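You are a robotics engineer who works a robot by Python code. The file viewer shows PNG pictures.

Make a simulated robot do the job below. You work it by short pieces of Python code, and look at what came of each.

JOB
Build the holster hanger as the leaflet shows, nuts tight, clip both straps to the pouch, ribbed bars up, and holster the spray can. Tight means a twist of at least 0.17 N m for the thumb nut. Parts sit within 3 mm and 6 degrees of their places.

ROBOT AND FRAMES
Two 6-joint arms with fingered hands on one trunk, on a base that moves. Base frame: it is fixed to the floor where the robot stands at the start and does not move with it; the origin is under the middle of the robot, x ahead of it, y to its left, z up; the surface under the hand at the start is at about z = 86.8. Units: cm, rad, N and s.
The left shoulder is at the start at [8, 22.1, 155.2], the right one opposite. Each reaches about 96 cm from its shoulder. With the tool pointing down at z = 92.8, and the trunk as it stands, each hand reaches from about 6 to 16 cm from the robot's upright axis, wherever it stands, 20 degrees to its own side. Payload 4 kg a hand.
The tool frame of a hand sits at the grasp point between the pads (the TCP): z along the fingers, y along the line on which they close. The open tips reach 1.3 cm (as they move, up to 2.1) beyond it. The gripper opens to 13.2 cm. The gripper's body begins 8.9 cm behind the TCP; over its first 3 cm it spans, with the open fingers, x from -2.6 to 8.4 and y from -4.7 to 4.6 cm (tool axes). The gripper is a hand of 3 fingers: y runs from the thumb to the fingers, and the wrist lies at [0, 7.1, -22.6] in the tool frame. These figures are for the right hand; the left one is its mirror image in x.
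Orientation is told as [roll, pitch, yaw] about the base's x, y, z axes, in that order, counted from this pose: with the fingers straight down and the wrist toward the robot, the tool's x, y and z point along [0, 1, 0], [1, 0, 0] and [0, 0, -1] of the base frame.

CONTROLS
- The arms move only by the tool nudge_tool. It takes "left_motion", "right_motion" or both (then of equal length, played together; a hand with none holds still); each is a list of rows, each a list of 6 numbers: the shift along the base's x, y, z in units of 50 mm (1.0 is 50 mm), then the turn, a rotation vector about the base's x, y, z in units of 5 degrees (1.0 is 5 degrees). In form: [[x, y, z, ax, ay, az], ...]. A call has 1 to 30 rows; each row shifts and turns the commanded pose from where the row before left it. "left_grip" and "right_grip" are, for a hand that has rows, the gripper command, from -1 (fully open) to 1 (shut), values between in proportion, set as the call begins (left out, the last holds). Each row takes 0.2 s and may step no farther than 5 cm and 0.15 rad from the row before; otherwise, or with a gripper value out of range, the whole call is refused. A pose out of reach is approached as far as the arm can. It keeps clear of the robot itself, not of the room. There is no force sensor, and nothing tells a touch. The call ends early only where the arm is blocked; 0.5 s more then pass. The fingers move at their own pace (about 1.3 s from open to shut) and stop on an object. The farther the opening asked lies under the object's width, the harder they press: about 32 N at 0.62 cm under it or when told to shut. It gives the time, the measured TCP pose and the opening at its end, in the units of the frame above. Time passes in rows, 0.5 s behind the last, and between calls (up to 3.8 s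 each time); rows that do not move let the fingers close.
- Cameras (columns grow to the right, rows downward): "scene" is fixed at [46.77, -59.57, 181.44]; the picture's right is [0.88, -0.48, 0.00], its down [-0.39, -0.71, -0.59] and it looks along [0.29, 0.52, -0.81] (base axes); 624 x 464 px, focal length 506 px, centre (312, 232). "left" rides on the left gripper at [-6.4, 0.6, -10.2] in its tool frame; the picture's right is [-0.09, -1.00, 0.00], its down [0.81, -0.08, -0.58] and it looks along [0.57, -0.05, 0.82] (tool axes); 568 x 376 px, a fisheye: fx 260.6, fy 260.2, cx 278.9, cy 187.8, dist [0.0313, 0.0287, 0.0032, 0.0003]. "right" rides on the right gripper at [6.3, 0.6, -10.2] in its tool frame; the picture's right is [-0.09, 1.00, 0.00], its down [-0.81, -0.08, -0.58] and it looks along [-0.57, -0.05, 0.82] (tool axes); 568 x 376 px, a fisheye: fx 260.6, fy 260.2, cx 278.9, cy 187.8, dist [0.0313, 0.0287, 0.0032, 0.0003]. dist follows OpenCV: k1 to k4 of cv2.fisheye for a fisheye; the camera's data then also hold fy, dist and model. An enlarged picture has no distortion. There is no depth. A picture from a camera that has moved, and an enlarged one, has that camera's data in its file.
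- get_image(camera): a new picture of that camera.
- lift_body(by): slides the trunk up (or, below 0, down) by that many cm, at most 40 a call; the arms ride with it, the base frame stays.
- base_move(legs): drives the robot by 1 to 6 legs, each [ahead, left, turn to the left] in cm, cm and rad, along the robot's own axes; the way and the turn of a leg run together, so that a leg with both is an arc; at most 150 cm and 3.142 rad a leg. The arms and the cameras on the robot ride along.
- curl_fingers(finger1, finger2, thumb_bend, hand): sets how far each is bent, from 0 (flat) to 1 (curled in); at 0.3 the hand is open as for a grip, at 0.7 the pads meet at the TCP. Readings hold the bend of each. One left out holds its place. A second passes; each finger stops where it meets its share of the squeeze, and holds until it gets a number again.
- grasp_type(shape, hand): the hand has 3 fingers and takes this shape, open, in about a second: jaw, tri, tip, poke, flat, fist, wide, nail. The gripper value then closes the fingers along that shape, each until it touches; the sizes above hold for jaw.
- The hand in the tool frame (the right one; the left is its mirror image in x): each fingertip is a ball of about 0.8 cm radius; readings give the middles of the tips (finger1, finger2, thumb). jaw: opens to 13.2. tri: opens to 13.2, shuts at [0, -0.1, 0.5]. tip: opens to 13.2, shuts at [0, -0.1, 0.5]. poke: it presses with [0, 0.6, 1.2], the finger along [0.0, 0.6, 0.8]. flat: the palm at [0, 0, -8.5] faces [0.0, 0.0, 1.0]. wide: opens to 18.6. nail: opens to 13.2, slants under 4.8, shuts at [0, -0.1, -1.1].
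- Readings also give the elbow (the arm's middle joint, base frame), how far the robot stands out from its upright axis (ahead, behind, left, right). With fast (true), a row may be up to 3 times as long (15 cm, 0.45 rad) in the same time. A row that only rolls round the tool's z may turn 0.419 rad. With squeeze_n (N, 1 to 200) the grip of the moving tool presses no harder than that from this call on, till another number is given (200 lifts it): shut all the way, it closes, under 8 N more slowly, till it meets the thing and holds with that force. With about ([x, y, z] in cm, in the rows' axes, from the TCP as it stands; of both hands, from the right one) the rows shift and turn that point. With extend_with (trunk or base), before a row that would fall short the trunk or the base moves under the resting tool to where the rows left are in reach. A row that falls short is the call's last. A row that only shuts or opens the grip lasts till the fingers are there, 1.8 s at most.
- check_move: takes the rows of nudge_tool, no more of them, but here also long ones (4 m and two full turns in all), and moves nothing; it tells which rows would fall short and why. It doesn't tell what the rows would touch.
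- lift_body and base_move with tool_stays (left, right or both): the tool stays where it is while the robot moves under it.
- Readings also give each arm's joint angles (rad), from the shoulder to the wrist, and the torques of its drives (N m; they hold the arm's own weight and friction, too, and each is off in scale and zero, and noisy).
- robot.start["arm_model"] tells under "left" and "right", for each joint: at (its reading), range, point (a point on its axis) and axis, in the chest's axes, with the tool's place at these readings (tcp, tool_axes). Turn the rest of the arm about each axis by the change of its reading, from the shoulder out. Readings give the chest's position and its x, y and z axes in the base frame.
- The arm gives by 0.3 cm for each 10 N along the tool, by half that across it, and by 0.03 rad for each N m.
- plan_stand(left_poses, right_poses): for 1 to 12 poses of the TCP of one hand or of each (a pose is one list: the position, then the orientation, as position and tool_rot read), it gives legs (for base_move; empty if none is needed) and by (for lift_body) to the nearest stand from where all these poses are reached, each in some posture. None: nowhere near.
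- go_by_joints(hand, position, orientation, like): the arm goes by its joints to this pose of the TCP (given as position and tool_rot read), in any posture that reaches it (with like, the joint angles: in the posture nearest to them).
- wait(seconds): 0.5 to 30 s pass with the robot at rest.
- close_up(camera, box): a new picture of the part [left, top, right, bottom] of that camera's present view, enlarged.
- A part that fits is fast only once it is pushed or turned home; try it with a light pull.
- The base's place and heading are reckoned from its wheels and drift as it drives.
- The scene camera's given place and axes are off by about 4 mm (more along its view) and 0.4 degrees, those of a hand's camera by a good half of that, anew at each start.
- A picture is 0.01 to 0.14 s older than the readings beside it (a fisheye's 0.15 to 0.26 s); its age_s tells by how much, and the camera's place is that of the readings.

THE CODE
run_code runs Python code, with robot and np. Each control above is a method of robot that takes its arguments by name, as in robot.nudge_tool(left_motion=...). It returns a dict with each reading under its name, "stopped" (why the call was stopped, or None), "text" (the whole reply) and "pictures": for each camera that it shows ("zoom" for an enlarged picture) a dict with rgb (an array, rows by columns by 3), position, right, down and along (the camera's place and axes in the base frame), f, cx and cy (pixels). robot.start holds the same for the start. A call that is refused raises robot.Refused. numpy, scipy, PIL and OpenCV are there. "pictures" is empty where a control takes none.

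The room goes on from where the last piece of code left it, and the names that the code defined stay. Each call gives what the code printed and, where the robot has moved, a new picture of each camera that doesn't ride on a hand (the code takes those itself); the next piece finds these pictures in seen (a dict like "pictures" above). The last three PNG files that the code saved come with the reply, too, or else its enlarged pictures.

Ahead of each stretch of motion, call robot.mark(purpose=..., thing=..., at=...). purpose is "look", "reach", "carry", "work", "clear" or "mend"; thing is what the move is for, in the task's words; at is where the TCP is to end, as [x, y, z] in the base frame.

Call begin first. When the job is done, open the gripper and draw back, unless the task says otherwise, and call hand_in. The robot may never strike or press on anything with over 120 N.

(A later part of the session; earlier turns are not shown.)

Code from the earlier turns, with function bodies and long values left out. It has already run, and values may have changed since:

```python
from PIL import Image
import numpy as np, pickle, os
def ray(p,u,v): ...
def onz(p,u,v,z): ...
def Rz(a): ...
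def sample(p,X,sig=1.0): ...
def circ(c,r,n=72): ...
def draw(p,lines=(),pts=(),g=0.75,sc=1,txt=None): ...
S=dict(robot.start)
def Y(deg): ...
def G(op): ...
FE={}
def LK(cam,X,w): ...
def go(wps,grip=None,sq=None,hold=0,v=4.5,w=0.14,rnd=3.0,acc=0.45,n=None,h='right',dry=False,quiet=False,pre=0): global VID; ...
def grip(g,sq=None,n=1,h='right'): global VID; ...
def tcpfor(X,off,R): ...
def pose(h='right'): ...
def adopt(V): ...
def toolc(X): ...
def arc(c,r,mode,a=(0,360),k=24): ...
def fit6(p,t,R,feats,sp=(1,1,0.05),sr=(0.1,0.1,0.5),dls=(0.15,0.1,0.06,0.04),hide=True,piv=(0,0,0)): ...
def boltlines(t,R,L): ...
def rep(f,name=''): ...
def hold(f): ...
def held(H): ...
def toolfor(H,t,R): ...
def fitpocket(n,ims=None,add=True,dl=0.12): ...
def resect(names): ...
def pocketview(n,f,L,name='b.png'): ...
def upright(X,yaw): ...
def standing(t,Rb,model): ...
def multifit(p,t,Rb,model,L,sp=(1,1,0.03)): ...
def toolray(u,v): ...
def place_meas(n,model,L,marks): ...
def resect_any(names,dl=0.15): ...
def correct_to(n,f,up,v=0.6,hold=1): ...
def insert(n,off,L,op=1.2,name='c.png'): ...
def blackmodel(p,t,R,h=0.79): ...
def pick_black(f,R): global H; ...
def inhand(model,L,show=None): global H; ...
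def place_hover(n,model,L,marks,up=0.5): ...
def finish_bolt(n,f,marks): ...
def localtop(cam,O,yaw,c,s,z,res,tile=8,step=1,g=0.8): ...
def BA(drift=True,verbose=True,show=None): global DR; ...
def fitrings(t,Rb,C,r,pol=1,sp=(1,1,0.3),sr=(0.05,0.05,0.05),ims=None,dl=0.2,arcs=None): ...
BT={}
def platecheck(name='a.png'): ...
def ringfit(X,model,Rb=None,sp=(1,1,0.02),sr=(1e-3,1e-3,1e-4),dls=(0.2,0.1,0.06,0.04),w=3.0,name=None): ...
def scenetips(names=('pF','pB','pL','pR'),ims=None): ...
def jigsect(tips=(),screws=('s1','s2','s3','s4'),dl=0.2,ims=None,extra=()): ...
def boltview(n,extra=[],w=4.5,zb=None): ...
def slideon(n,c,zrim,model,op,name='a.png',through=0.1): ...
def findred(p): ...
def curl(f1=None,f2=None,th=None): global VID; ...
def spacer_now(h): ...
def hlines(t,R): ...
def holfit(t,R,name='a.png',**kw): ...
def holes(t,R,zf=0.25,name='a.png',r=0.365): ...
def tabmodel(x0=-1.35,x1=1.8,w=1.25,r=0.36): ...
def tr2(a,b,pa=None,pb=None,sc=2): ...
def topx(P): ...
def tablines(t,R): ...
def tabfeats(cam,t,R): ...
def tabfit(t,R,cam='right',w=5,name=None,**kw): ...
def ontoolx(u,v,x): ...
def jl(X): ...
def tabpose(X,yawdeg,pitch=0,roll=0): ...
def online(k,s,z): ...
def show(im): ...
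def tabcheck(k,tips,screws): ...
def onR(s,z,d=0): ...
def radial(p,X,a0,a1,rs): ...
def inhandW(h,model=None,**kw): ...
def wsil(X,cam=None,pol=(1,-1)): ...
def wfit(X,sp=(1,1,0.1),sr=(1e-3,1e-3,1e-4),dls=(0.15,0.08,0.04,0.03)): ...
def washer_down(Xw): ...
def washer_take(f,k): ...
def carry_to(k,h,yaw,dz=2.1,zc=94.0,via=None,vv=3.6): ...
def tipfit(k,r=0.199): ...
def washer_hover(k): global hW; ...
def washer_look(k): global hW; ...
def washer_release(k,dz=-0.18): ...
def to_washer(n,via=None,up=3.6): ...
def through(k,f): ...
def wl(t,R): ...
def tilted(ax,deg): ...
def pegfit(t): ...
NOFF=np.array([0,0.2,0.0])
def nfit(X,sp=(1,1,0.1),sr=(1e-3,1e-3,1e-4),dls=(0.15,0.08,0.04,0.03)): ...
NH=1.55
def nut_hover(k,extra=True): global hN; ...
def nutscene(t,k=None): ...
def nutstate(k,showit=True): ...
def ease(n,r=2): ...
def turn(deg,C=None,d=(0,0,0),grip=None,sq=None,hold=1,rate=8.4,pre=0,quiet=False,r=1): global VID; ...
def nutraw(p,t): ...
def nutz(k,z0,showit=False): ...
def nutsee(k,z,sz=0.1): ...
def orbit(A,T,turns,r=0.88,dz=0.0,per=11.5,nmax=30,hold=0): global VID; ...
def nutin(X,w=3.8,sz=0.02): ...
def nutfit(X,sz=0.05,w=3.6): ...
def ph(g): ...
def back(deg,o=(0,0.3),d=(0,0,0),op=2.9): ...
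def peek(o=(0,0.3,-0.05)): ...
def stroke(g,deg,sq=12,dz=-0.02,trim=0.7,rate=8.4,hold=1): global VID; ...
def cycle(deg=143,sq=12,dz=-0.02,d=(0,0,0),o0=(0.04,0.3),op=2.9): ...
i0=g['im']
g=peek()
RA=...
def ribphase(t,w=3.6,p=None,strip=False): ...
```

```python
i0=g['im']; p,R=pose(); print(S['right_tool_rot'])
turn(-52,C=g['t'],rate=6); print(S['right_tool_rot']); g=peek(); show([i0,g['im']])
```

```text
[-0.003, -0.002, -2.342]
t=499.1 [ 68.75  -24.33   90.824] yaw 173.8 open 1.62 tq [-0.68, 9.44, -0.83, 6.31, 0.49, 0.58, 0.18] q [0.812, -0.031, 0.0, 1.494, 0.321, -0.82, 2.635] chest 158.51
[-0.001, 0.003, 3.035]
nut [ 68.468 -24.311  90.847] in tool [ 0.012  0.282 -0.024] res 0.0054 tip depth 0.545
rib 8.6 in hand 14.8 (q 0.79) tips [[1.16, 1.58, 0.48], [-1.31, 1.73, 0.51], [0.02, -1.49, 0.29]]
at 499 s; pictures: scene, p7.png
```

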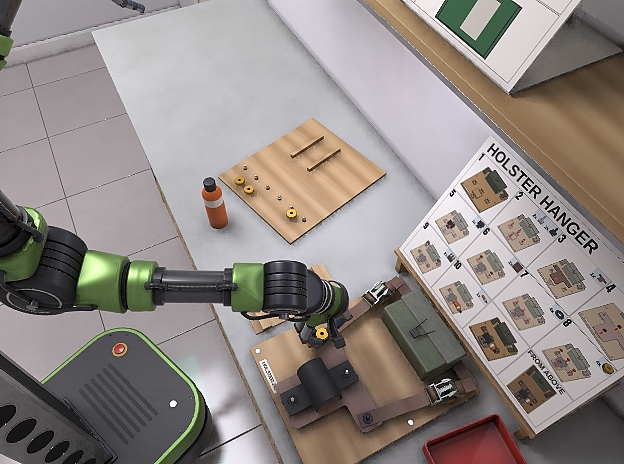

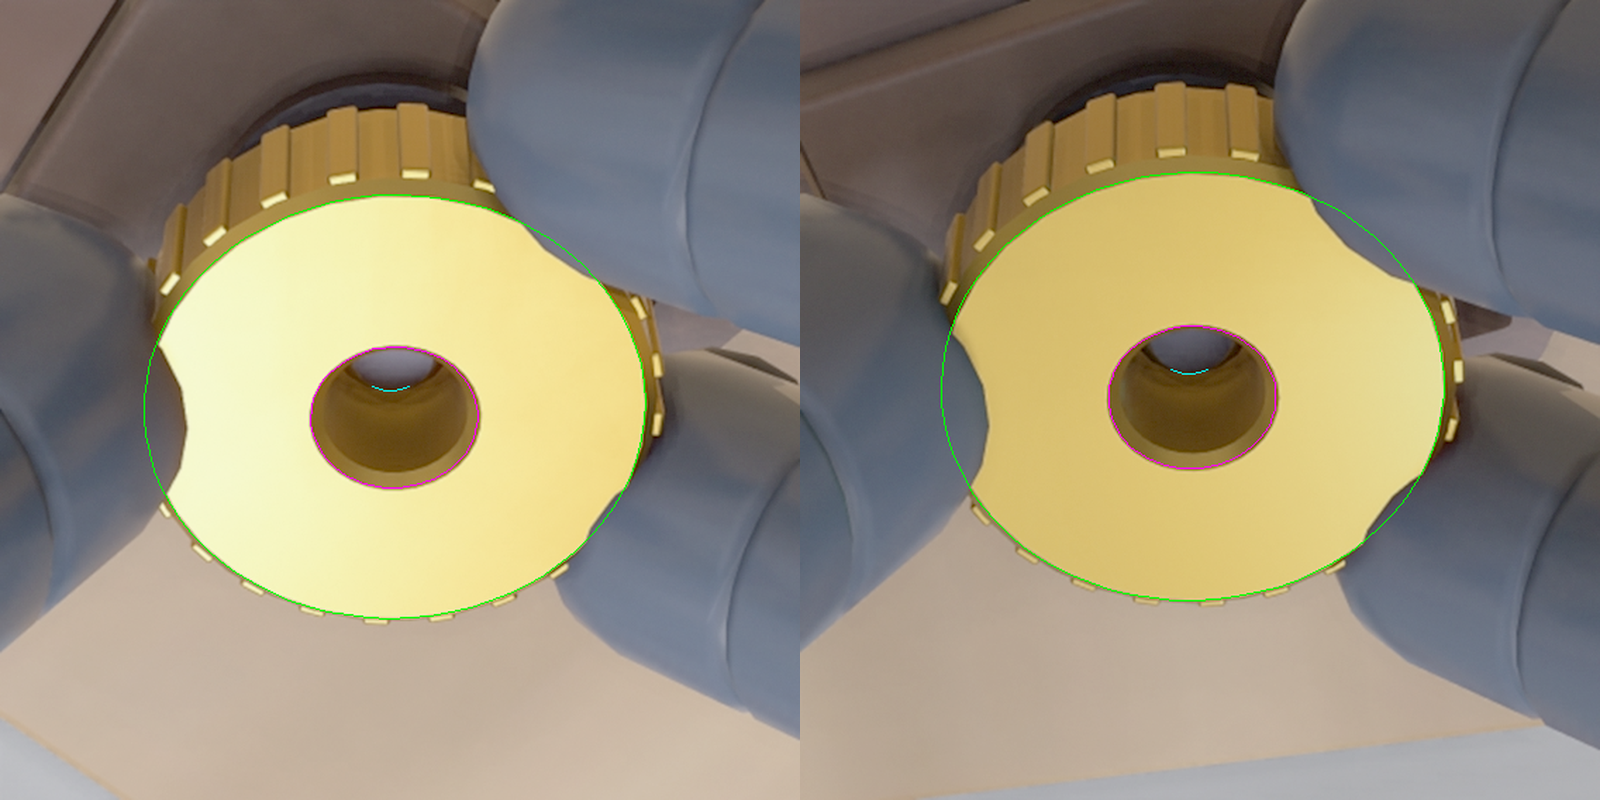

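```python
back(56,o=(0.0,0.29),d=(0,0,-0.08)); g=peek(); i0=g['im']; print(S['right_tool_rot'],S['right_joint torques'])
stroke(g,67,sq=25,dz=0,rate=7,hold=0); print(S['right_tool_rot']); g=peek(); show([i0,g['im']])
```

```text
t=502.5 [ 68.778 -23.978  90.802] yaw -130.2 open 2.86 tq [1.05, 10.25, -0.4, 5.93, 0.43, -0.13, -0.23] q [0.915, 0.108, 0.0, 1.332, 0.712, -1.388, 1.583] chest 158.51
nut [ 68.597 -24.266  90.838] in tool [ 0.048  0.337 -0.038] res 0.0038 tip depth 0.545
rib 9.7 in hand 4.9 (q 0.89) tips [[1.2, 2.29, 0.46], [-1.18, 2.37, 0.58], [0.02, -2.25, 0.4]]
[-0.001, 0.005, -2.272] [1.05, 10.25, -0.4, 5.93, 0.43, -0.13, -0.23]
t=506.8 [ 68.805 -24.476  90.754] yaw 163.20 open 1.86 tq [-0.6, 10.57, -0.56, 8.06, 0.57, 0.91, 0.33] J7 2.934
[-0.001, -0.001, 2.849]
nut [ 68.547 -24.341  90.846] in tool [-0.055  0.286 -0.092] res 0.0046 tip depth 0.540
rib 8.3 in hand 10.1 (q 0.73) tips [[1.25, 1.54, 0.53], [-1.15, 1.54, 0.5], [0.06, -1.51, 0.22]]
at 507 s; pictures: scene, p8.png
```

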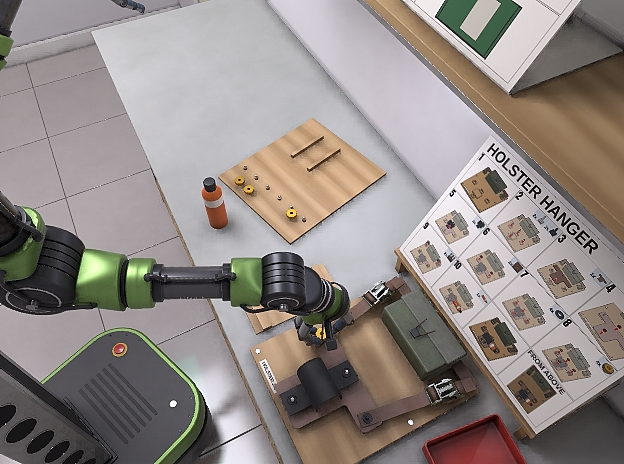

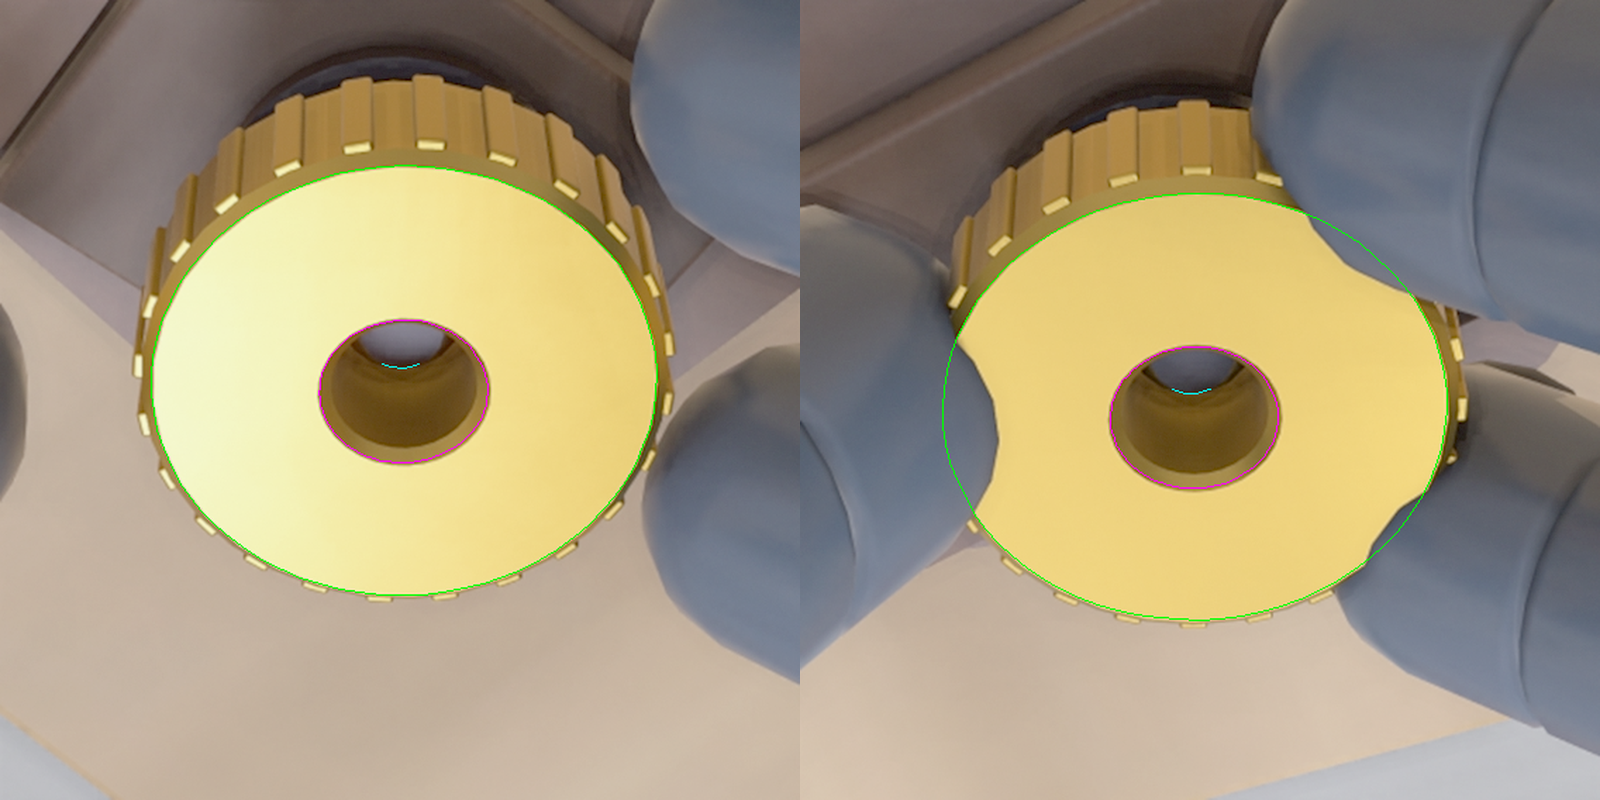

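```python
r=robot.get_image(camera='right'); print(r.keys()); print(r['text'][:1500])
```

```text
dict_keys(['stopped', 'text', 'taken', 'pictures'])
taken
at 507 s; pictures: none, as the robot has not moved
```

```python
NUTON={'pL'}
print(FE['n3'],FE['n2'],FE['n1'],NOFF)
p,R=pose(); X=np.r_[FE['n3'][:2],88.33]; R1=Y(-155); tp=tcpfor(X,NOFF,R1)
robot.mark(purpose='reach',thing='thumb nut',at=tp.tolist())
go([(p+[0,0,2.6],Y(-190)),(np.r_[(p[:2]+tp[:2])/2,94.5],Y(-172)),(tp+[0,0,4.5],R1),(tp+[0,0,2.2],R1)],grip=G(3.4),sq=200,pre=1,v=[1.5,4.5,4.5,1.5],rnd=[1.0,6,2],hold=1)
f=nfit(X); rep(f); t=f['t']; print(t-X,toolc(t)); show(draw(LK('right',t,5),[circ(t,1.155),circ(t,0.385)],g=0.6))
```

```text
[78.347  6.883 88.336] [72.896 18.676 88.335] [72.227 22.509 88.336] [0.  0.2 0. ]
rows 14 margin 0.06 can 8.8 every row is in reach
t=511.5 at [78.626  7.019 90.51 ] err [ 0.098  0.052 -0.02 ] rot err [ 0.17  0.08 -0.41] yaw -155.4 open 3.47 chest z 158.51
 [78.328  6.797 88.299] tilt [-0.  0.] yaw -0.0 sd [0.014 0.03  0.065] [0.1 0.1 0. ] res 0.010 n 92
[-0.02  -0.086 -0.031] [0.085 0.364 2.21 ]
at 511 s; pictures: scene, p9.png
```

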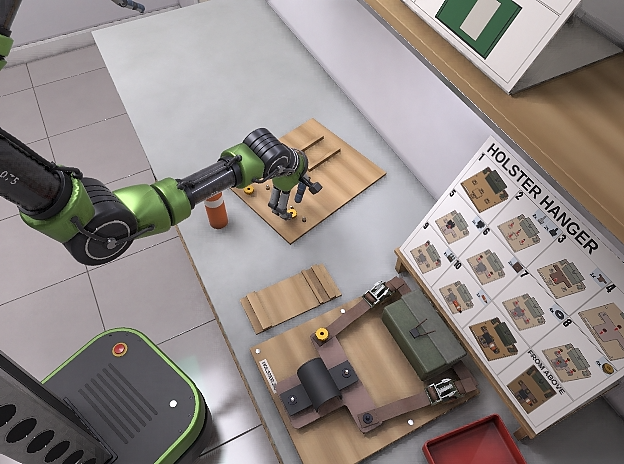

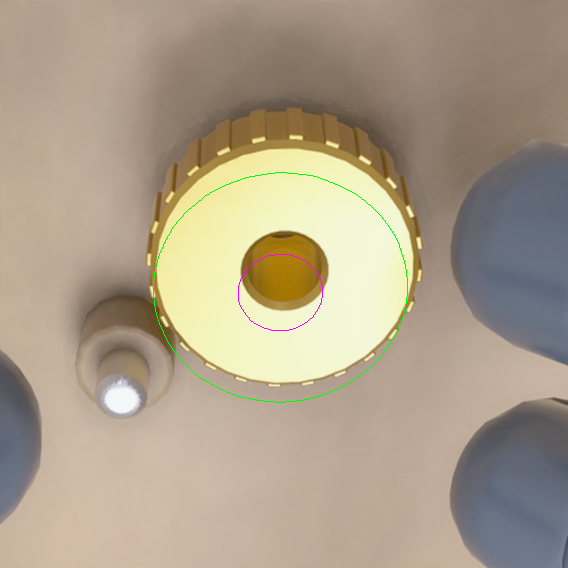

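```python
g=nutfit(X+R1@[0.3,0.1,0],sz=0.1); t=g['t']; print(t-X)
s=nutraw(LK('scene',X,4),X); print('scene',s['t']-X,s['res'])
for k in('w1','w2','w3','w4'): print(k,FE[k],(FE[k]-tp)@R1)
show([g['im'],draw(LK('scene',X,9),[circ(X,1.155)],g=0.7,sc=2)])
```

```text
nut [78.379  6.563 88.323] in tool [0.319 0.414 2.186] res 0.0039 tip depth 1.120
[ 0.032 -0.32  -0.007]
scene [ 0.019 -0.232 -0.   ] 0.0038501441806849785
w1 [75.56  26.396 87.755] [-18.864  -5.52    0.575]
w2 [76.509 21.993 87.755] [-14.471  -4.519   0.575]
w3 [77.457 17.59  87.755] [-10.081  -3.518   0.575]
w4 [78.407 13.188 87.755] [-5.69  -2.519  0.575]
at 511 s; pictures: p10.png
```

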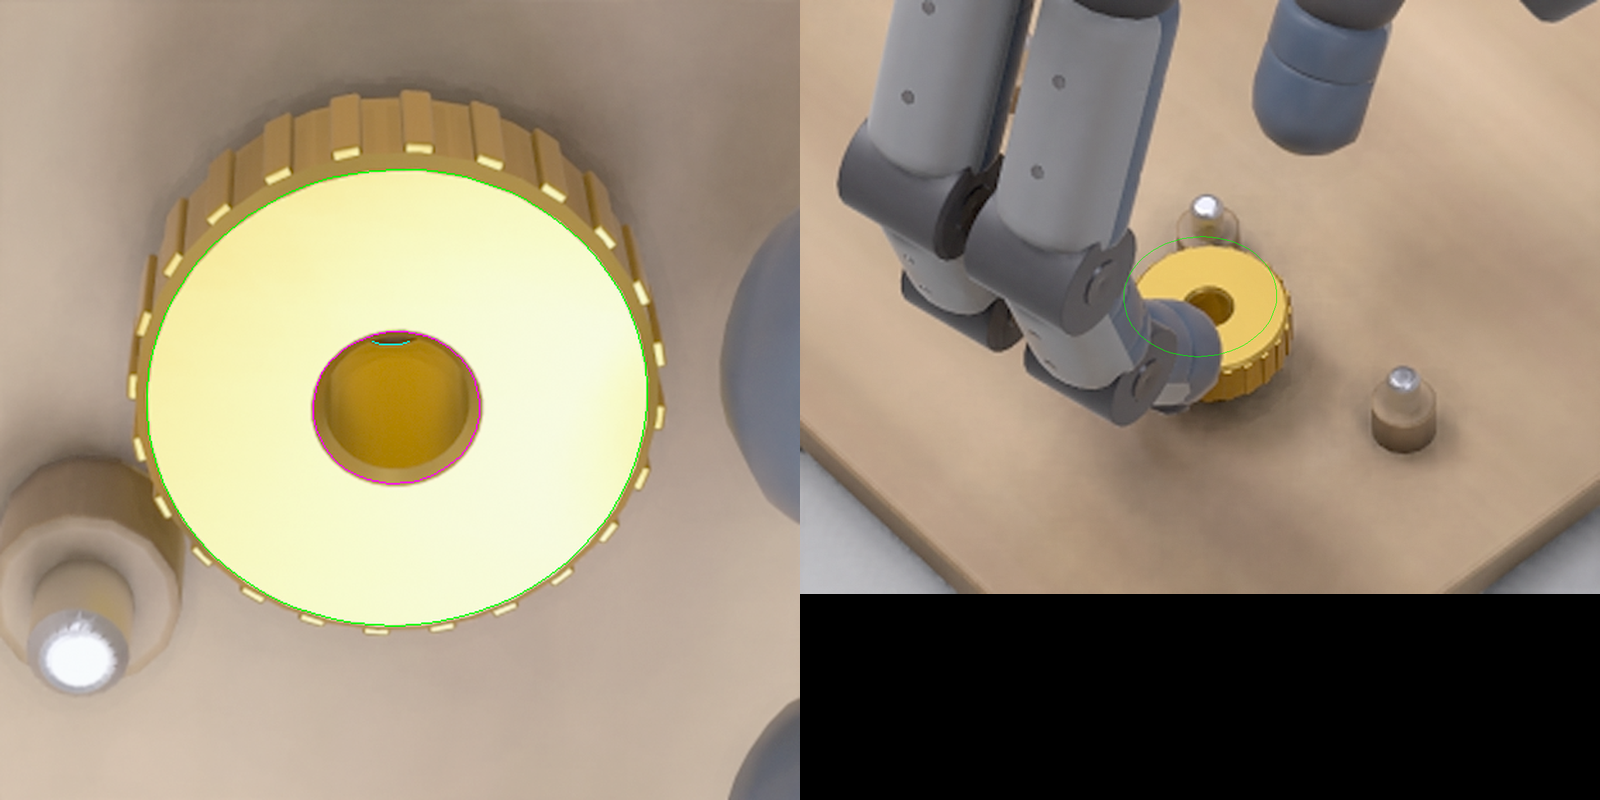

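```python
R1=Y(-165); tp=tcpfor(t,[0,0.25,0.0],R1); p,R=pose()
go([(np.r_[tp[:2],p[2]-0.7],R1),(tp,R1)],v=[0.6,0.7],rnd=0.3,hold=1)
g=nutfit(pose()[0]+pose()[1]@[0,0.25,0],sz=0.06); show(g['im'])
```

```text
rows 7 margin -0.12 can 8.0 right hand would fall short: row 3 (row 3: joint 6 at its end (1 is at the shoulder); short by 0.4 cm and 0.052 rad; no clear posture reaches the last pose from here; it does with the base 7.1 cm ahead and 7.1 to the left; it does with the tool turned by [-0.122, -0.227, 0.0] rad about the base axes
Traceback (most recent call last):
  File "code246", line 3, in <module>
    go([(np.r_[tp[:2],p[2]-0.7],R1),(tp,R1)],v=[0.6,0.7],rnd=0.3,hold=1)
    ~~^^^^^^^^^^^^^^^^^^^^^^^^^^^^^^^^^^^^^^^^^^^^^^^^^^^^^^^^^^^^^^^^^^
  File "code28", line 23, in go
    assert 'every row' in ck and cl>0.5 and len(rows)<=30,'not safe'
           ^^^^^^^^^^^^^^^^^^^^^^^^^^^^^^^^^^^^^^^^^^^^^^
AssertionError: not safe
at 511 s; pictures: scene
```

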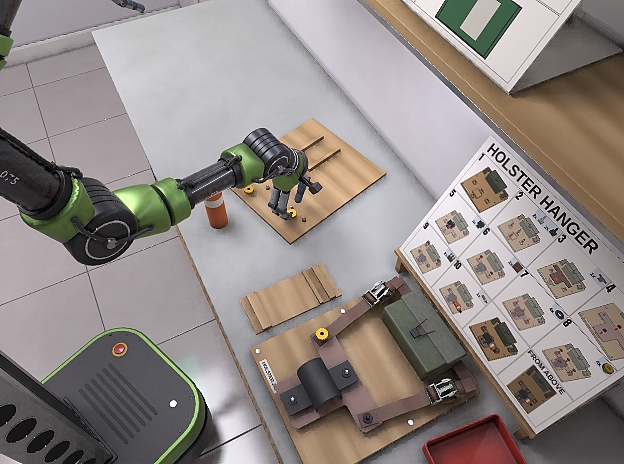

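```python
pa=LK('right',X+Y(-155)@[0.3,0.1,0],3.6); pb=LK('scene',X,9); sa=pa['rgb'].shape[1]/800; sb=pb['rgb'].shape[1]/800
o1,d1=ray(pa,78*sa,658*sa); o2,d2=ray(pb,(1206-800)*sb,205*sb)
A_=np.c_[d1,-d2]; s_=np.linalg.lstsq(A_,o2-o1,rcond=None)[0]; PG=(o1+d1*s_[0]+o2+d2*s_[1])/2; print(PG,o1+d1*s_[0]-o2-d2*s_[1],(PG-t)@Y(-157))
print('base top',(onz(pa,90*sa,598*sa,87.6)-PG))
```

```text
[79.35   8.527 88.091] [ 0.024 -0.085 -0.053] [-1.428 -1.661  0.231]
base top [ 0.006 -0.127 -0.491]
at 511 s; pictures: 2192_zoom.png, 2193_zoom.png
```

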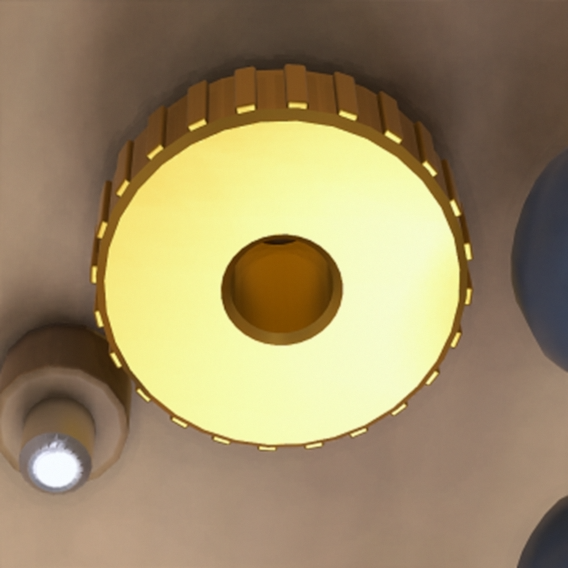

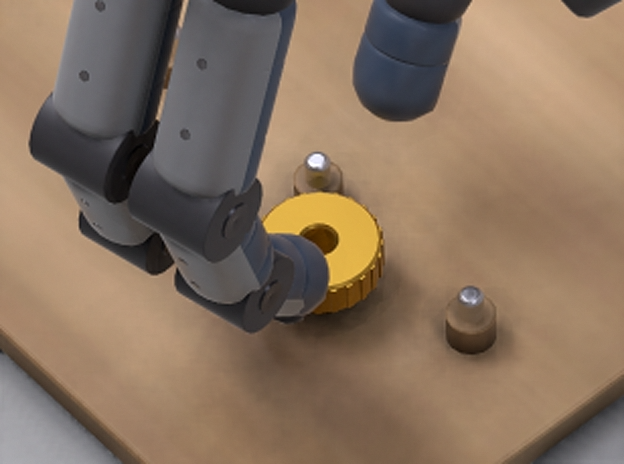

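```python
R1=Y(-156.5); tp=tcpfor(t,[0,0.25,0.0],R1); p,R=pose()
go([(np.r_[tp[:2],p[2]-0.7],R1),(tp,R1)],v=[0.6,0.7],rnd=0.3,hold=1)
g=nutfit(pose()[0]+pose()[1]@[0,0.25,0],sz=0.06); show(g['im'])
```

```text
rows 7 margin 0.11 can 8.5 every row is in reach
t=513.0 at [78.413  6.561 88.344] err [-0.195 -0.102  0.021] rot err [-0.49 -0.1   0.21] yaw -156.3 open 3.47 chest z 158.51
nut [78.26   6.567 88.348] in tool [-0.067  0.138 -0.004] res 0.0029 tip depth 0.805
at 513 s; pictures: scene, p11.png
```

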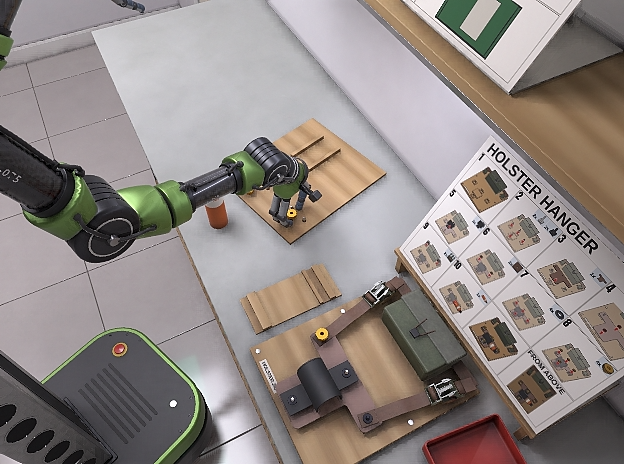

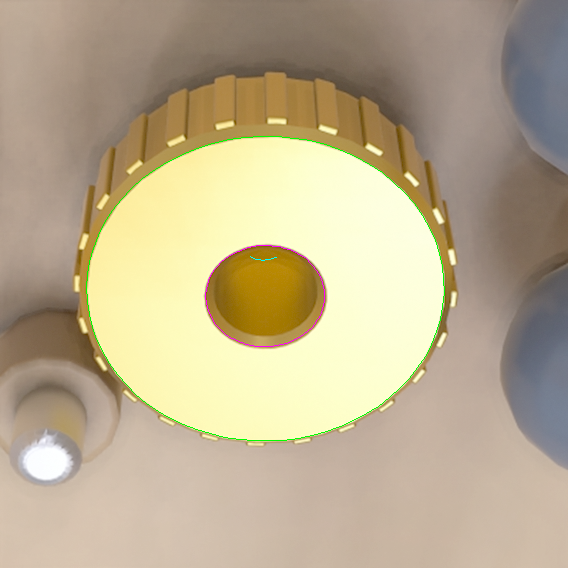

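```python
grip(1,sq=10,n=2)
def nutfit6(o,sr=(0.08,0.08,1e-4)):
    p,R=pose(); g=nutfit(p+R@np.array(o),sz=0.05); pic=LK('right',g['t'],3.6); best=None
    for pol in((-1,1),(1,-1)):
        f=fit6(pic,g['t'],np.eye(3),[arc([0,0,0],1.155,pol[0],k=60),arc([0,0,0],0.385,pol[1],k=40)],sp=(1,1,0.05),sr=sr,dls=(0.04,0.025,0.02))
        if best is None or f['res']<best['res']: best=f
    rep(best); print('in tool',toolc(best['t']),'axis in tool',best['R'][:,2]@R); best['im']=draw(pic,[circ([0,0,0],1.155)@best['R'].T+best['t'],circ([0,0,0],0.385)@best['R'].T+best['t']],g=0.55); return best
f=nutfit6((0,0.25,0)); show(f['im'])
```

```text
t=514.7 [78.402  6.577 88.355] rpy [   0.52   -0.06 -156.3 ] open 1.65 tips [[1.19, 1.47, 0.52], [-1.31, 1.66, 0.45], [0.02, -1.71, 0.43]] bend [0.66, 0.65, 0.64] chest [14.58, 11.13, 158.51]
nut [78.209  6.621 88.381] in tool [-0.118  0.16  -0.027] res 0.0080 tip depth 0.790
 [78.193  6.639 88.39 ] tilt [ 0.1 -1.6] yaw -0.0 sd [0.01  0.027 0.044] [0.9 1.1 0. ] res 0.004 n 100
in tool [-0.141  0.167 -0.037] axis in tool [-0.002  0.027 -1.   ]
at 515 s; pictures: scene, p0.png
```

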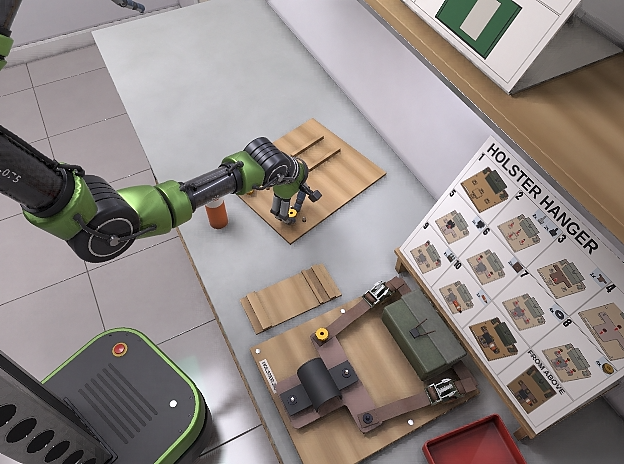

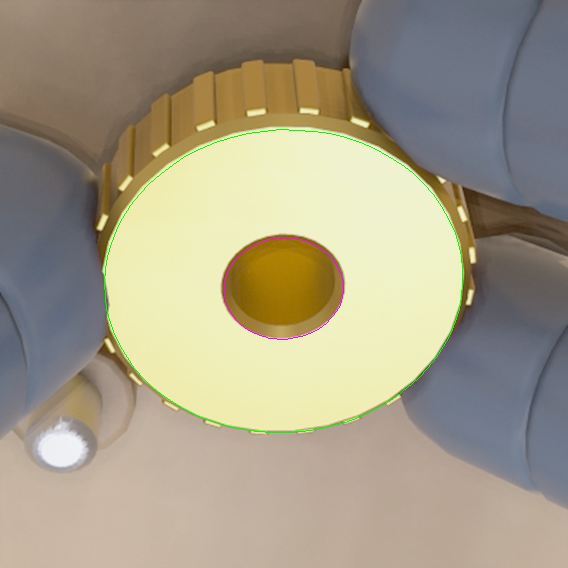

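```python
TUBE=((BT['pF']+BT['pB'])/2).copy(); TUBE[2]=90.82; TD=Rz(np.radians(-2.4))@[0,1,0]
def tubeclear(p,R,tips=None):
    tips=S['right_fingertips'] if tips is None else tips; m=99
    for t_,r_,sg in zip(tips,(0.84,0.84,0.93),(1,1,-1)):
        for s_ in np.linspace(0,2.6,8):
            c=p+R@(np.array(t_)+s_*np.array([0,sg*0.66,-0.75])); d=c-TUBE; a=d@TD; e=d-a*TD; e[2]=max(e[2],0)
            m=min(m,np.hypot(max(0,np.linalg.norm(e)-2.65),max(0,abs(a-0.25)-4.05))-r_-0.04*s_)
    return m
TG=[[1.2,1.62,0.5],[-1.2,1.62,0.5],[0,-1.58,0.38]]; TO=[[1.2,2.27,0.5],[-1.2,2.27,0.5],[0,-2.3,0.38]]
for k in('pB','pF'):
  for dz in(0.98,0.55):
    print(k,dz,' '.join('%d:%.1f/%.1f'%(y,tubeclear(tcpfor(BT[k]+[0,0,dz],[0,0.3,-0.05],Y(y)),Y(y),TG),tubeclear(tcpfor(BT[k]+[0,0,dz],[0,0.3,-0.05],Y(y)),Y(y),TO)) for y in range(-40,-150,-10)))
hN=np.array([-0.12,0.17,-0.04]); p,R=pose(); R1=Y(-55); tp=tcpfor(BT['pB']+[0,0,0.6+NH],hN,R1)
robot.mark(purpose='carry',thing='thumb nut',at=(tp-[0,0,1.15]).tolist())
go([(p+[0,0,3.0],R),(np.r_[73.5,-12,95],Y(-105)),(tp+[0.5,2,1.8],Y(-60)),(tp,R1)],v=[1.2,4.5,4.5,1.0],rnd=[1.5,8,1.5],hold=1)
```

```text
pB 0.98 -40:0.0/-0.4 -50:0.4/-0.1 -60:0.7/0.4 -70:1.2/0.9 -80:1.3/1.4 -90:1.0/1.0 -100:0.8/0.7 -110:0.5/0.3 -120:0.3/-0.0 -130:0.0/-0.3 -140:-0.1/-0.5
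pB 0.55 -40:-0.2/-0.7 -50:0.1/-0.3 -60:0.5/0.2 -70:1.0/0.8 -80:1.2/1.4 -90:1.0/1.0 -100:0.7/0.6 -110:0.4/0.2 -120:0.1/-0.2 -130:-0.2/-0.5 -140:-0.4/-0.8
pF 0.98 -40:-0.2/-0.6 -50:-0.0/-0.4 -60:0.2/-0.2 -70:0.4/0.2 -80:0.7/0.5 -90:0.9/0.9 -100:1.1/1.2 -110:1.4/1.2 -120:1.0/0.7 -130:0.5/0.2 -140:0.2/-0.3
pF 0.55 -40:-0.4/-0.9 -50:-0.3/-0.6 -60:-0.1/-0.4 -70:0.2/0.0 -80:0.6/0.4 -90:0.9/0.8 -100:1.1/1.2 -110:1.3/1.1 -120:0.8/0.5 -130:0.3/-0.1 -140:-0.1/-0.5
rows 20 margin -0.02 can 8.3 right hand would fall short: row 15 (row 15: joint 5 at its end (1 is at the shoulder); short by 1.7 cm and 0.07 rad; another posture of the arm reaches the last pose; with extend_with the robot looks for a place from which the rows are in reach)
Traceback (most recent call last):
  File "code250", line 16, in <module>
    go([(p+[0,0,3.0],R),(np.r_[73.5,-12,95],Y(-105)),(tp+[0.5,2,1.8],Y(-60)),(tp,R1)],v=[1.2,4.5,4.5,1.0],rnd=[1.5,8,1.5],hold=1)
    ~~^^^^^^^^^^^^^^^^^^^^^^^^^^^^^^^^^^^^^^^^^^^^^^^^^^^^^^^^^^^^^^^^^^^^^^^^^^^^^^^^^^^^^^^^^^^^^^^^^^^^^^^^^^^^^^^^^^^^^^^^^^^
  File "code28", line 23, in go
    assert 'every row' in ck and cl>0.5 and len(rows)<=30,'not safe'
           ^^^^^^^^^^^^^^^^^^^^^^^^^^^^^^^^^^^^^^^^^^^^^^
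AssertionError: not safe
at 515 s; pictures: scene
```

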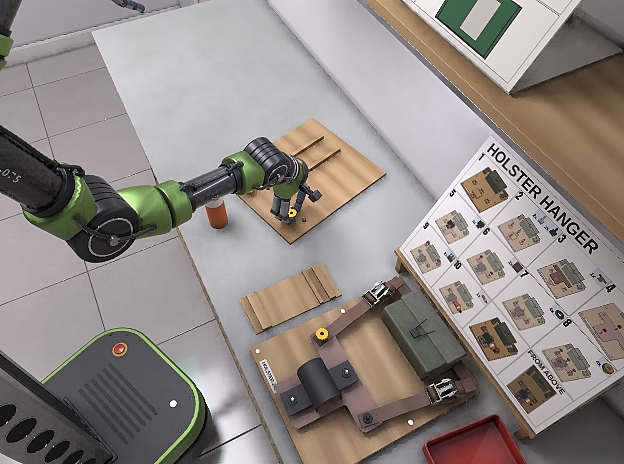

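```python
R1=Y(-52); tp=tcpfor(BT['pB']+[0,0,0.6+NH],hN,R1)
W=[(p+[0,0,3.0],R),(np.r_[73.5,-12,94.2],Y(-112)),(tp+[0.8,2.0,1.0],Y(-66)),(tp,R1)]
P,RR,mg=go(W,v=[1.2,4.5,4.5,0.9],rnd=[1.5,8,1.5],hold=1,dry=True); print(mg.round(2),min(tubeclear(a,b.as_matrix(),TG) for a,b in zip(P,RR)))
if mg.min()>0.0:
    go(W,v=[1.2,4.5,4.5,0.9],rnd=[1.5,8,1.5],hold=1)
```

```text
rows 19 margin 0.02 can 8.3 every row is in reach
[0.12 0.11 0.11 0.11 0.36 0.63 0.87 0.8  0.65 0.51 0.38 0.27 0.17 0.09 0.04 0.02 0.02 0.02 0.03] 1.2069688050973326
rows 19 margin 0.02 can 8.3 every row is in reach
t=519.5 at [ 68.875 -32.746  92.862] err [ 0.116  0.128 -0.066] rot err [ 0.04  0.35 -0.45] yaw -52.5 open 1.67 chest z 158.42
at 520 s; pictures: scene
```

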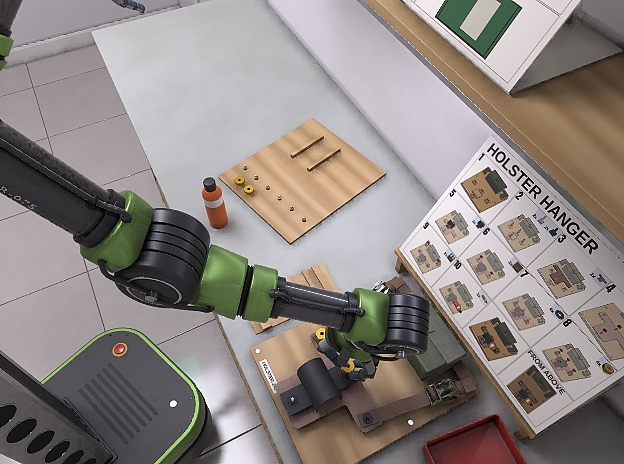

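```python
def hover(k):
    global hN
    jigsect(tips=[n for n in BT if n!=k and n not in NUTON])
    f=nutfit6(hN); hN=toolc(f['t']); b=f['t']+f['R']@[0,0,-NH]; print('bottom-tip',b-BT[k],'top-tip',f['t']-BT[k])
    t=f['t']; s=nutraw(LK('scene',t,4),t); print('scene top-tip',s['t']-BT[k],'%.4f'%s['res'])
    L=[circ(t,1.155),circ(b,0.6),circ(BT[k],0.199),circ(BT[k]-[0,0,BT[k][2]-(89.82 if k in('pF','pB') else 89.17)],0.84)]
    show([draw(LK('right',t-[0,0,1.3],6),L,g=0.6),draw(LK('scene',t-[0,0,1.2],6),L,g=0.6,sc=2)]); return f,b
f,b=hover('pB')
```

```text
pF [0.029 0.006] res 0.007
   s1 [ 0.014 -0.049] res 0.004
   s3 [-0.008 -0.042] res 0.008
   s4 [0.018 0.068] res 0.007
jigsect [ 0.028 -0.074  0.037] [0.01 0.15 0.03] res [0.008 0.018 0.022 0.035]
nut [ 68.906 -32.95   92.974] in tool [-0.078  0.103 -0.076] res 0.0037 tip depth 0.765
 [ 68.91  -32.95   92.982] tilt [0.5 0.9] yaw 0.0 sd [0.022 0.016 0.04 ] [1.2 0.9 0. ] res 0.003 n 100
in tool [-0.075  0.106 -0.083] axis in tool [ 0.001  0.011 -1.   ]
bottom-tip [0.115 0.147 0.614] top-tip [0.14  0.132 2.164]
scene top-tip [0.154 0.109 2.164] 0.0036
at 520 s; pictures: p1.png
```

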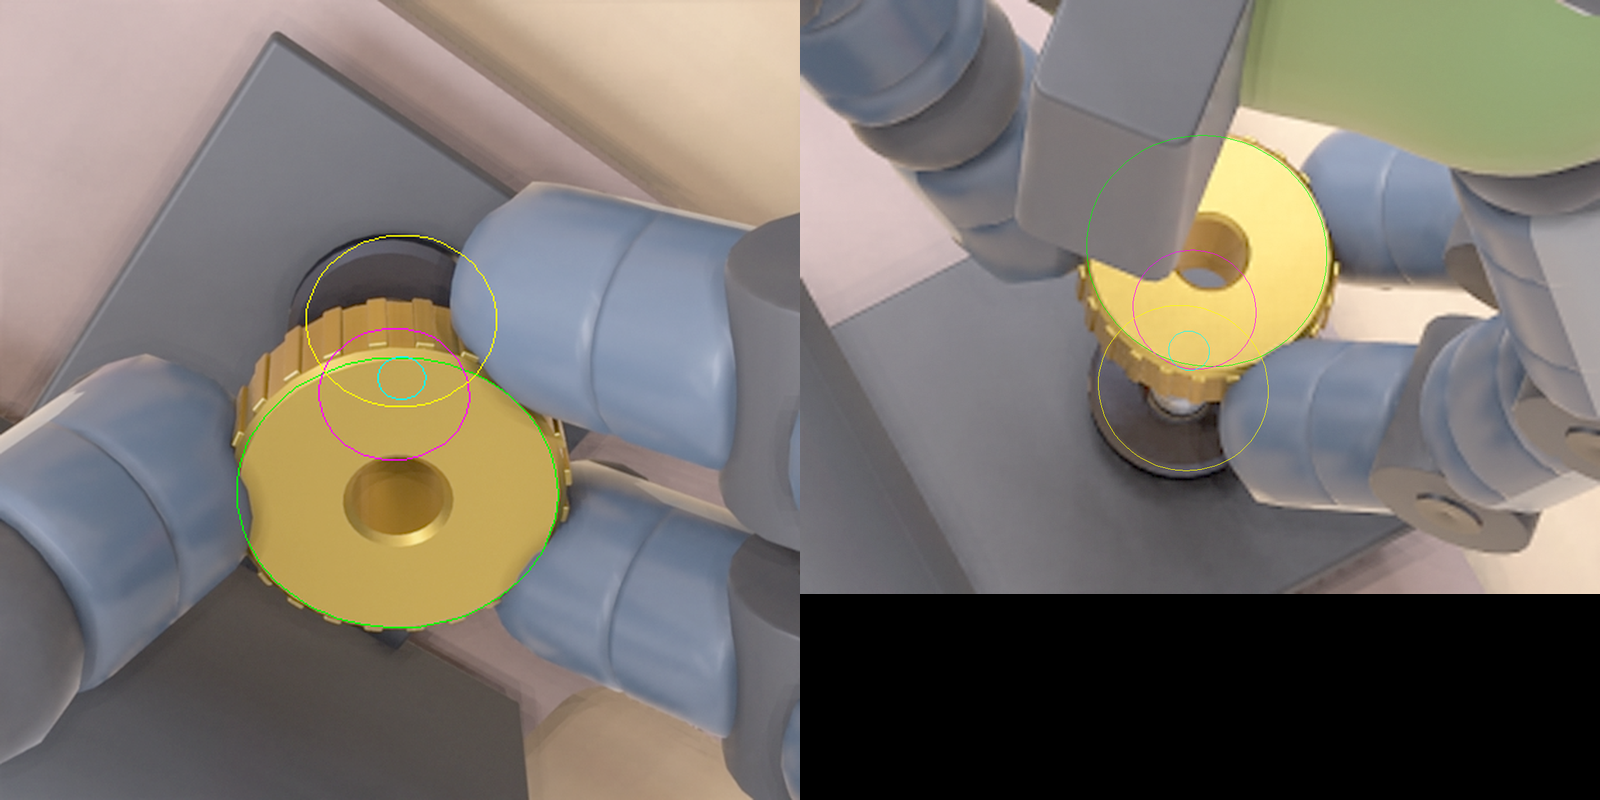

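```python
p,R=pose(); tq0=np.array(S['right_joint torques'])
go([(p+[-0.16,-0.125,-0.15],R),(p+[-0.16,-0.125,-0.62],R)],v=0.25,rnd=0.1,hold=1); print(np.array(S['right_joint torques'])-tq0)
f,b=hover('pB')
```

```text
rows 6 margin 0.02 can 36.2 every row is in reach
t=521.0 at [ 68.696 -32.855  92.294] err [-0.048  0.091  0.015] rot err [-0.03 -0.2   0.  ] yaw -52.4 open 1.63 chest z 158.42
[ 0.23  0.9  -0.33  0.46 -0.08  0.21 -0.12]
   pF [0.085 0.02 ] res 0.005
   s1 [-0.015  0.006] res 0.010
   s3 [0.004 0.019] res 0.011
   s4 [-0.016 -0.003] res 0.009
jigsect [0.009 0.045 0.004] [ 0.08 -0.03  0.04] res [0.014 0.013]
nut [ 68.747 -32.922  92.414] in tool [-0.035  0.114 -0.116] res 0.0037 tip depth 0.810
 [ 68.756 -32.925  92.418] tilt [1.6 2.6] yaw 0.0 sd [0.025 0.017 0.045] [1.1 1.1 0. ] res 0.003 n 97
in tool [-0.03   0.122 -0.12 ] axis in tool [ 0.016  0.045 -0.999]
bottom-tip [-0.083  0.199  0.052] top-tip [-0.014  0.157  1.6  ]
scene top-tip [-0.037  0.006  1.6  ] 0.0044
at 521 s; pictures: scene, p2.png
```

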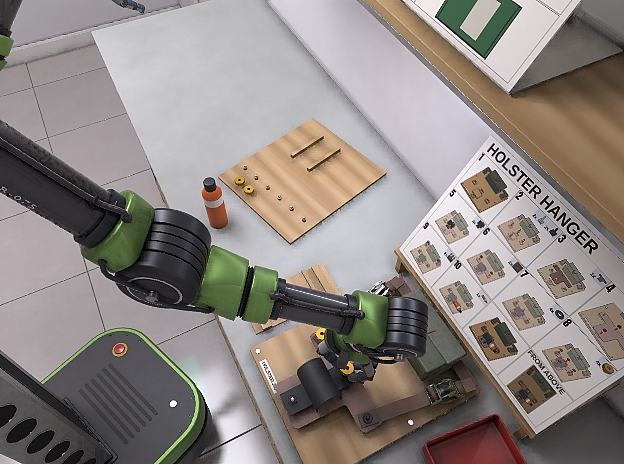

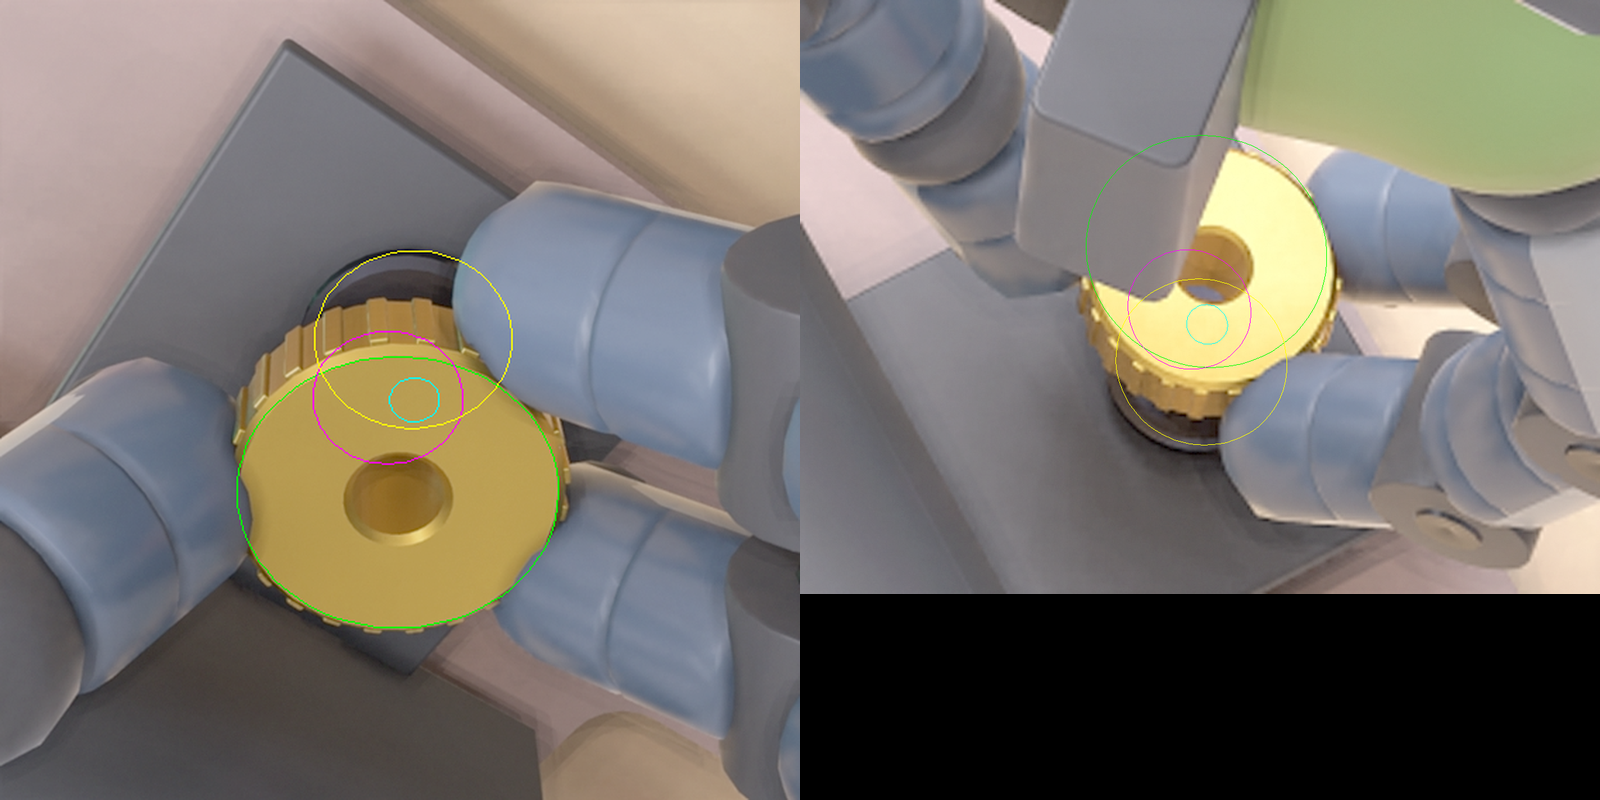

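```python
p,R=pose()
go([(p+[0.0,-0.04,-0.78],R)],v=0.22,hold=1); print(np.array(S['right_joint torques'])-tq0)
hN=np.array([-0.06,0.11,-0.09]); g=peek(hN); s=nutraw(LK('scene',g['t'],4),g['t']); print('top-tip',g['t']-BT['pB'],s['t']-BT['pB']); show([g['im'],draw(LK('scene',g['t'],5),[circ(s['t'],1.155)],g=0.6,sc=2)])
```

```text
rows 7 margin 0.04 can 36.3 every row is in reach
t=522.4 at [ 68.722 -32.919  91.623] err [ 0.017 -0.069  0.105] rot err [-0.21 -0.02 -0.06] yaw -52.4 open 1.63 chest z 158.62
[-0.1  -0.66 -0.48  0.44 -0.1   0.74 -0.1 ]
nut [ 68.749 -33.021  91.771] in tool [-0.041  0.097 -0.148] res 0.0048 tip depth 0.860
rib 8.2 in hand 0.7 (q 0.72) tips [[1.13, 1.39, 0.54], [-1.18, 1.46, 0.5], [0.02, -1.71, 0.43]]
top-tip [-0.021  0.061  0.954] [0.005 0.022 0.954]
at 522 s; pictures: scene, p3.png
```

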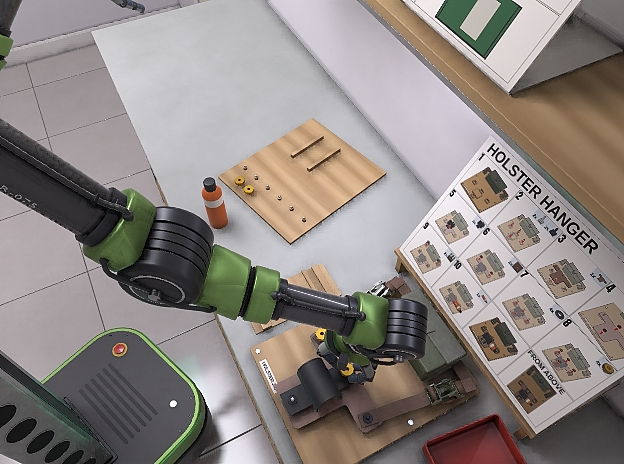

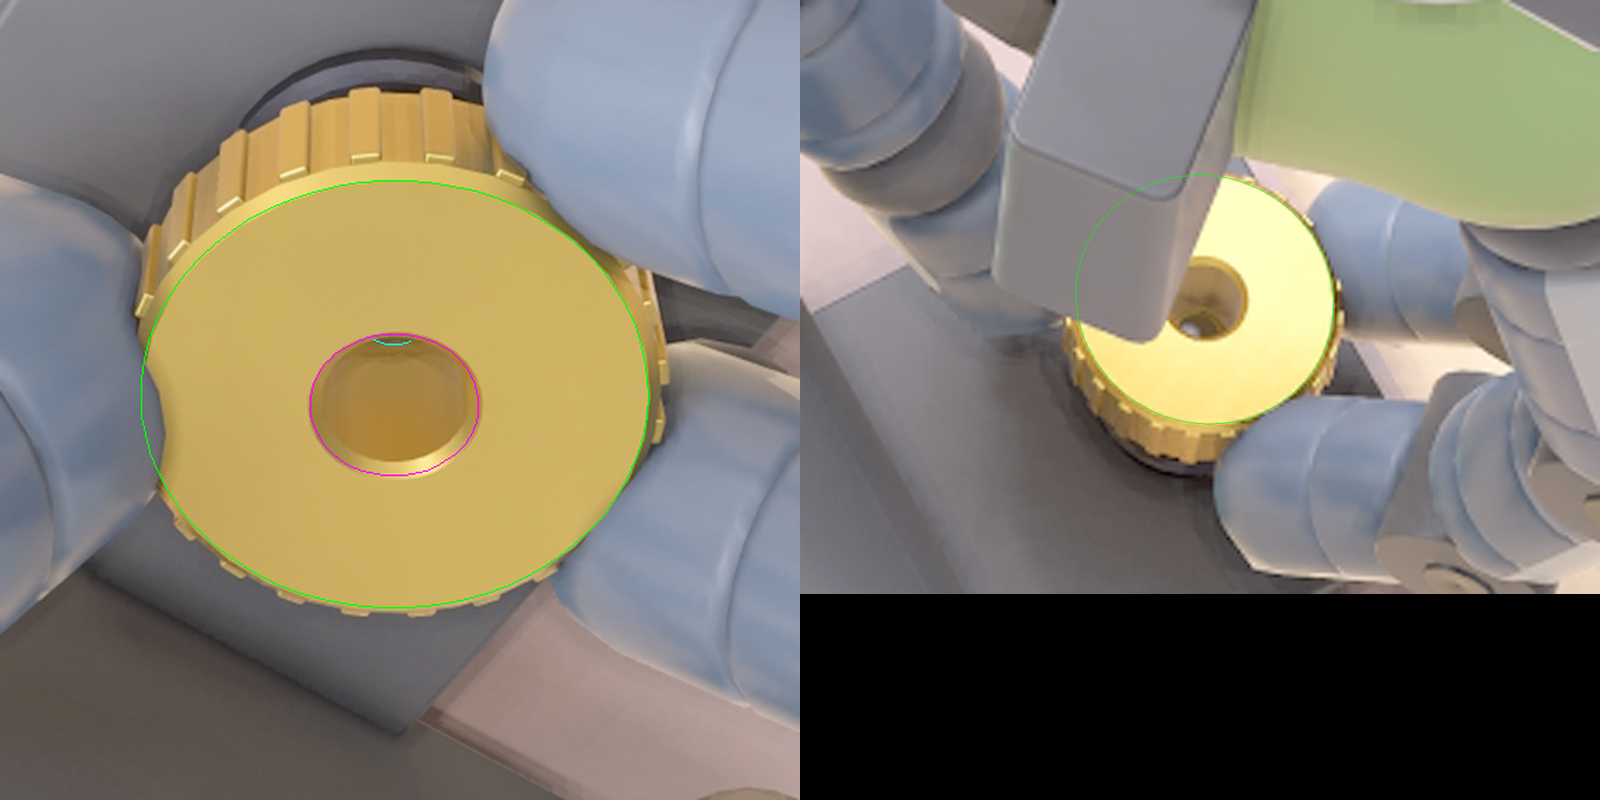

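```python
robot.mark(purpose='work',thing='thumb nut',at=(BT['pB']+[0,0,0.7]).tolist())
p,R=pose(); print([round(tubeclear(tcpfor(g['t'],toolc(g['t']),Y(y)),Y(y),TO),2) for y in(-52,-56,-110,-114,-118)])
turn(-64,C=g['t'],d=(0,0,-0.07)); g=peek(hN); i0=g['im']
back(60,o=(0,0.12),d=(0,0,0.1),op=2.8); g=peek((0,0.15,-0.1)); show([i0,g['im']])
```

```text
[np.float64(0.09), np.float64(0.26), np.float64(0.25), np.float64(0.09), np.float64(-0.06)]
t=524.7 [ 68.868 -33.031  91.565] yaw -115.8 open 1.63 tq [0.7, 12.5, -0.87, 5.12, 0.32, -0.2, -0.11] q [1.068, 0.332, 0.0, 1.051, 0.67, -1.607, 1.243] chest 158.61
nut [ 68.772 -33.092  91.721] in tool [-0.061  0.097 -0.156] res 0.0052 tip depth 0.720
rib 5.9 in hand 1.7 (q 0.82) tips [[1.13, 1.39, 0.54], [-1.18, 1.46, 0.5], [0.02, -1.71, 0.43]]
t=528.6 [ 68.758 -32.872  91.504] yaw -56.2 open 2.77 tq [0.0, 16.26, -0.11, 5.75, 0.12, -0.9, -0.11] q [0.972, 0.522, 0.0, 0.752, 0.236, -1.934, 0.36] chest 158.48
nut [ 68.692 -33.016  91.698] in tool [-0.136  0.083 -0.194] res 0.0065 tip depth 0.735
rib 5.5 in hand 1.7 (q 0.70) tips [[1.22, 2.21, 0.51], [-1.17, 2.22, 0.5], [0.0, -2.31, 0.4]]
at 529 s; pictures: scene, p4.png
```

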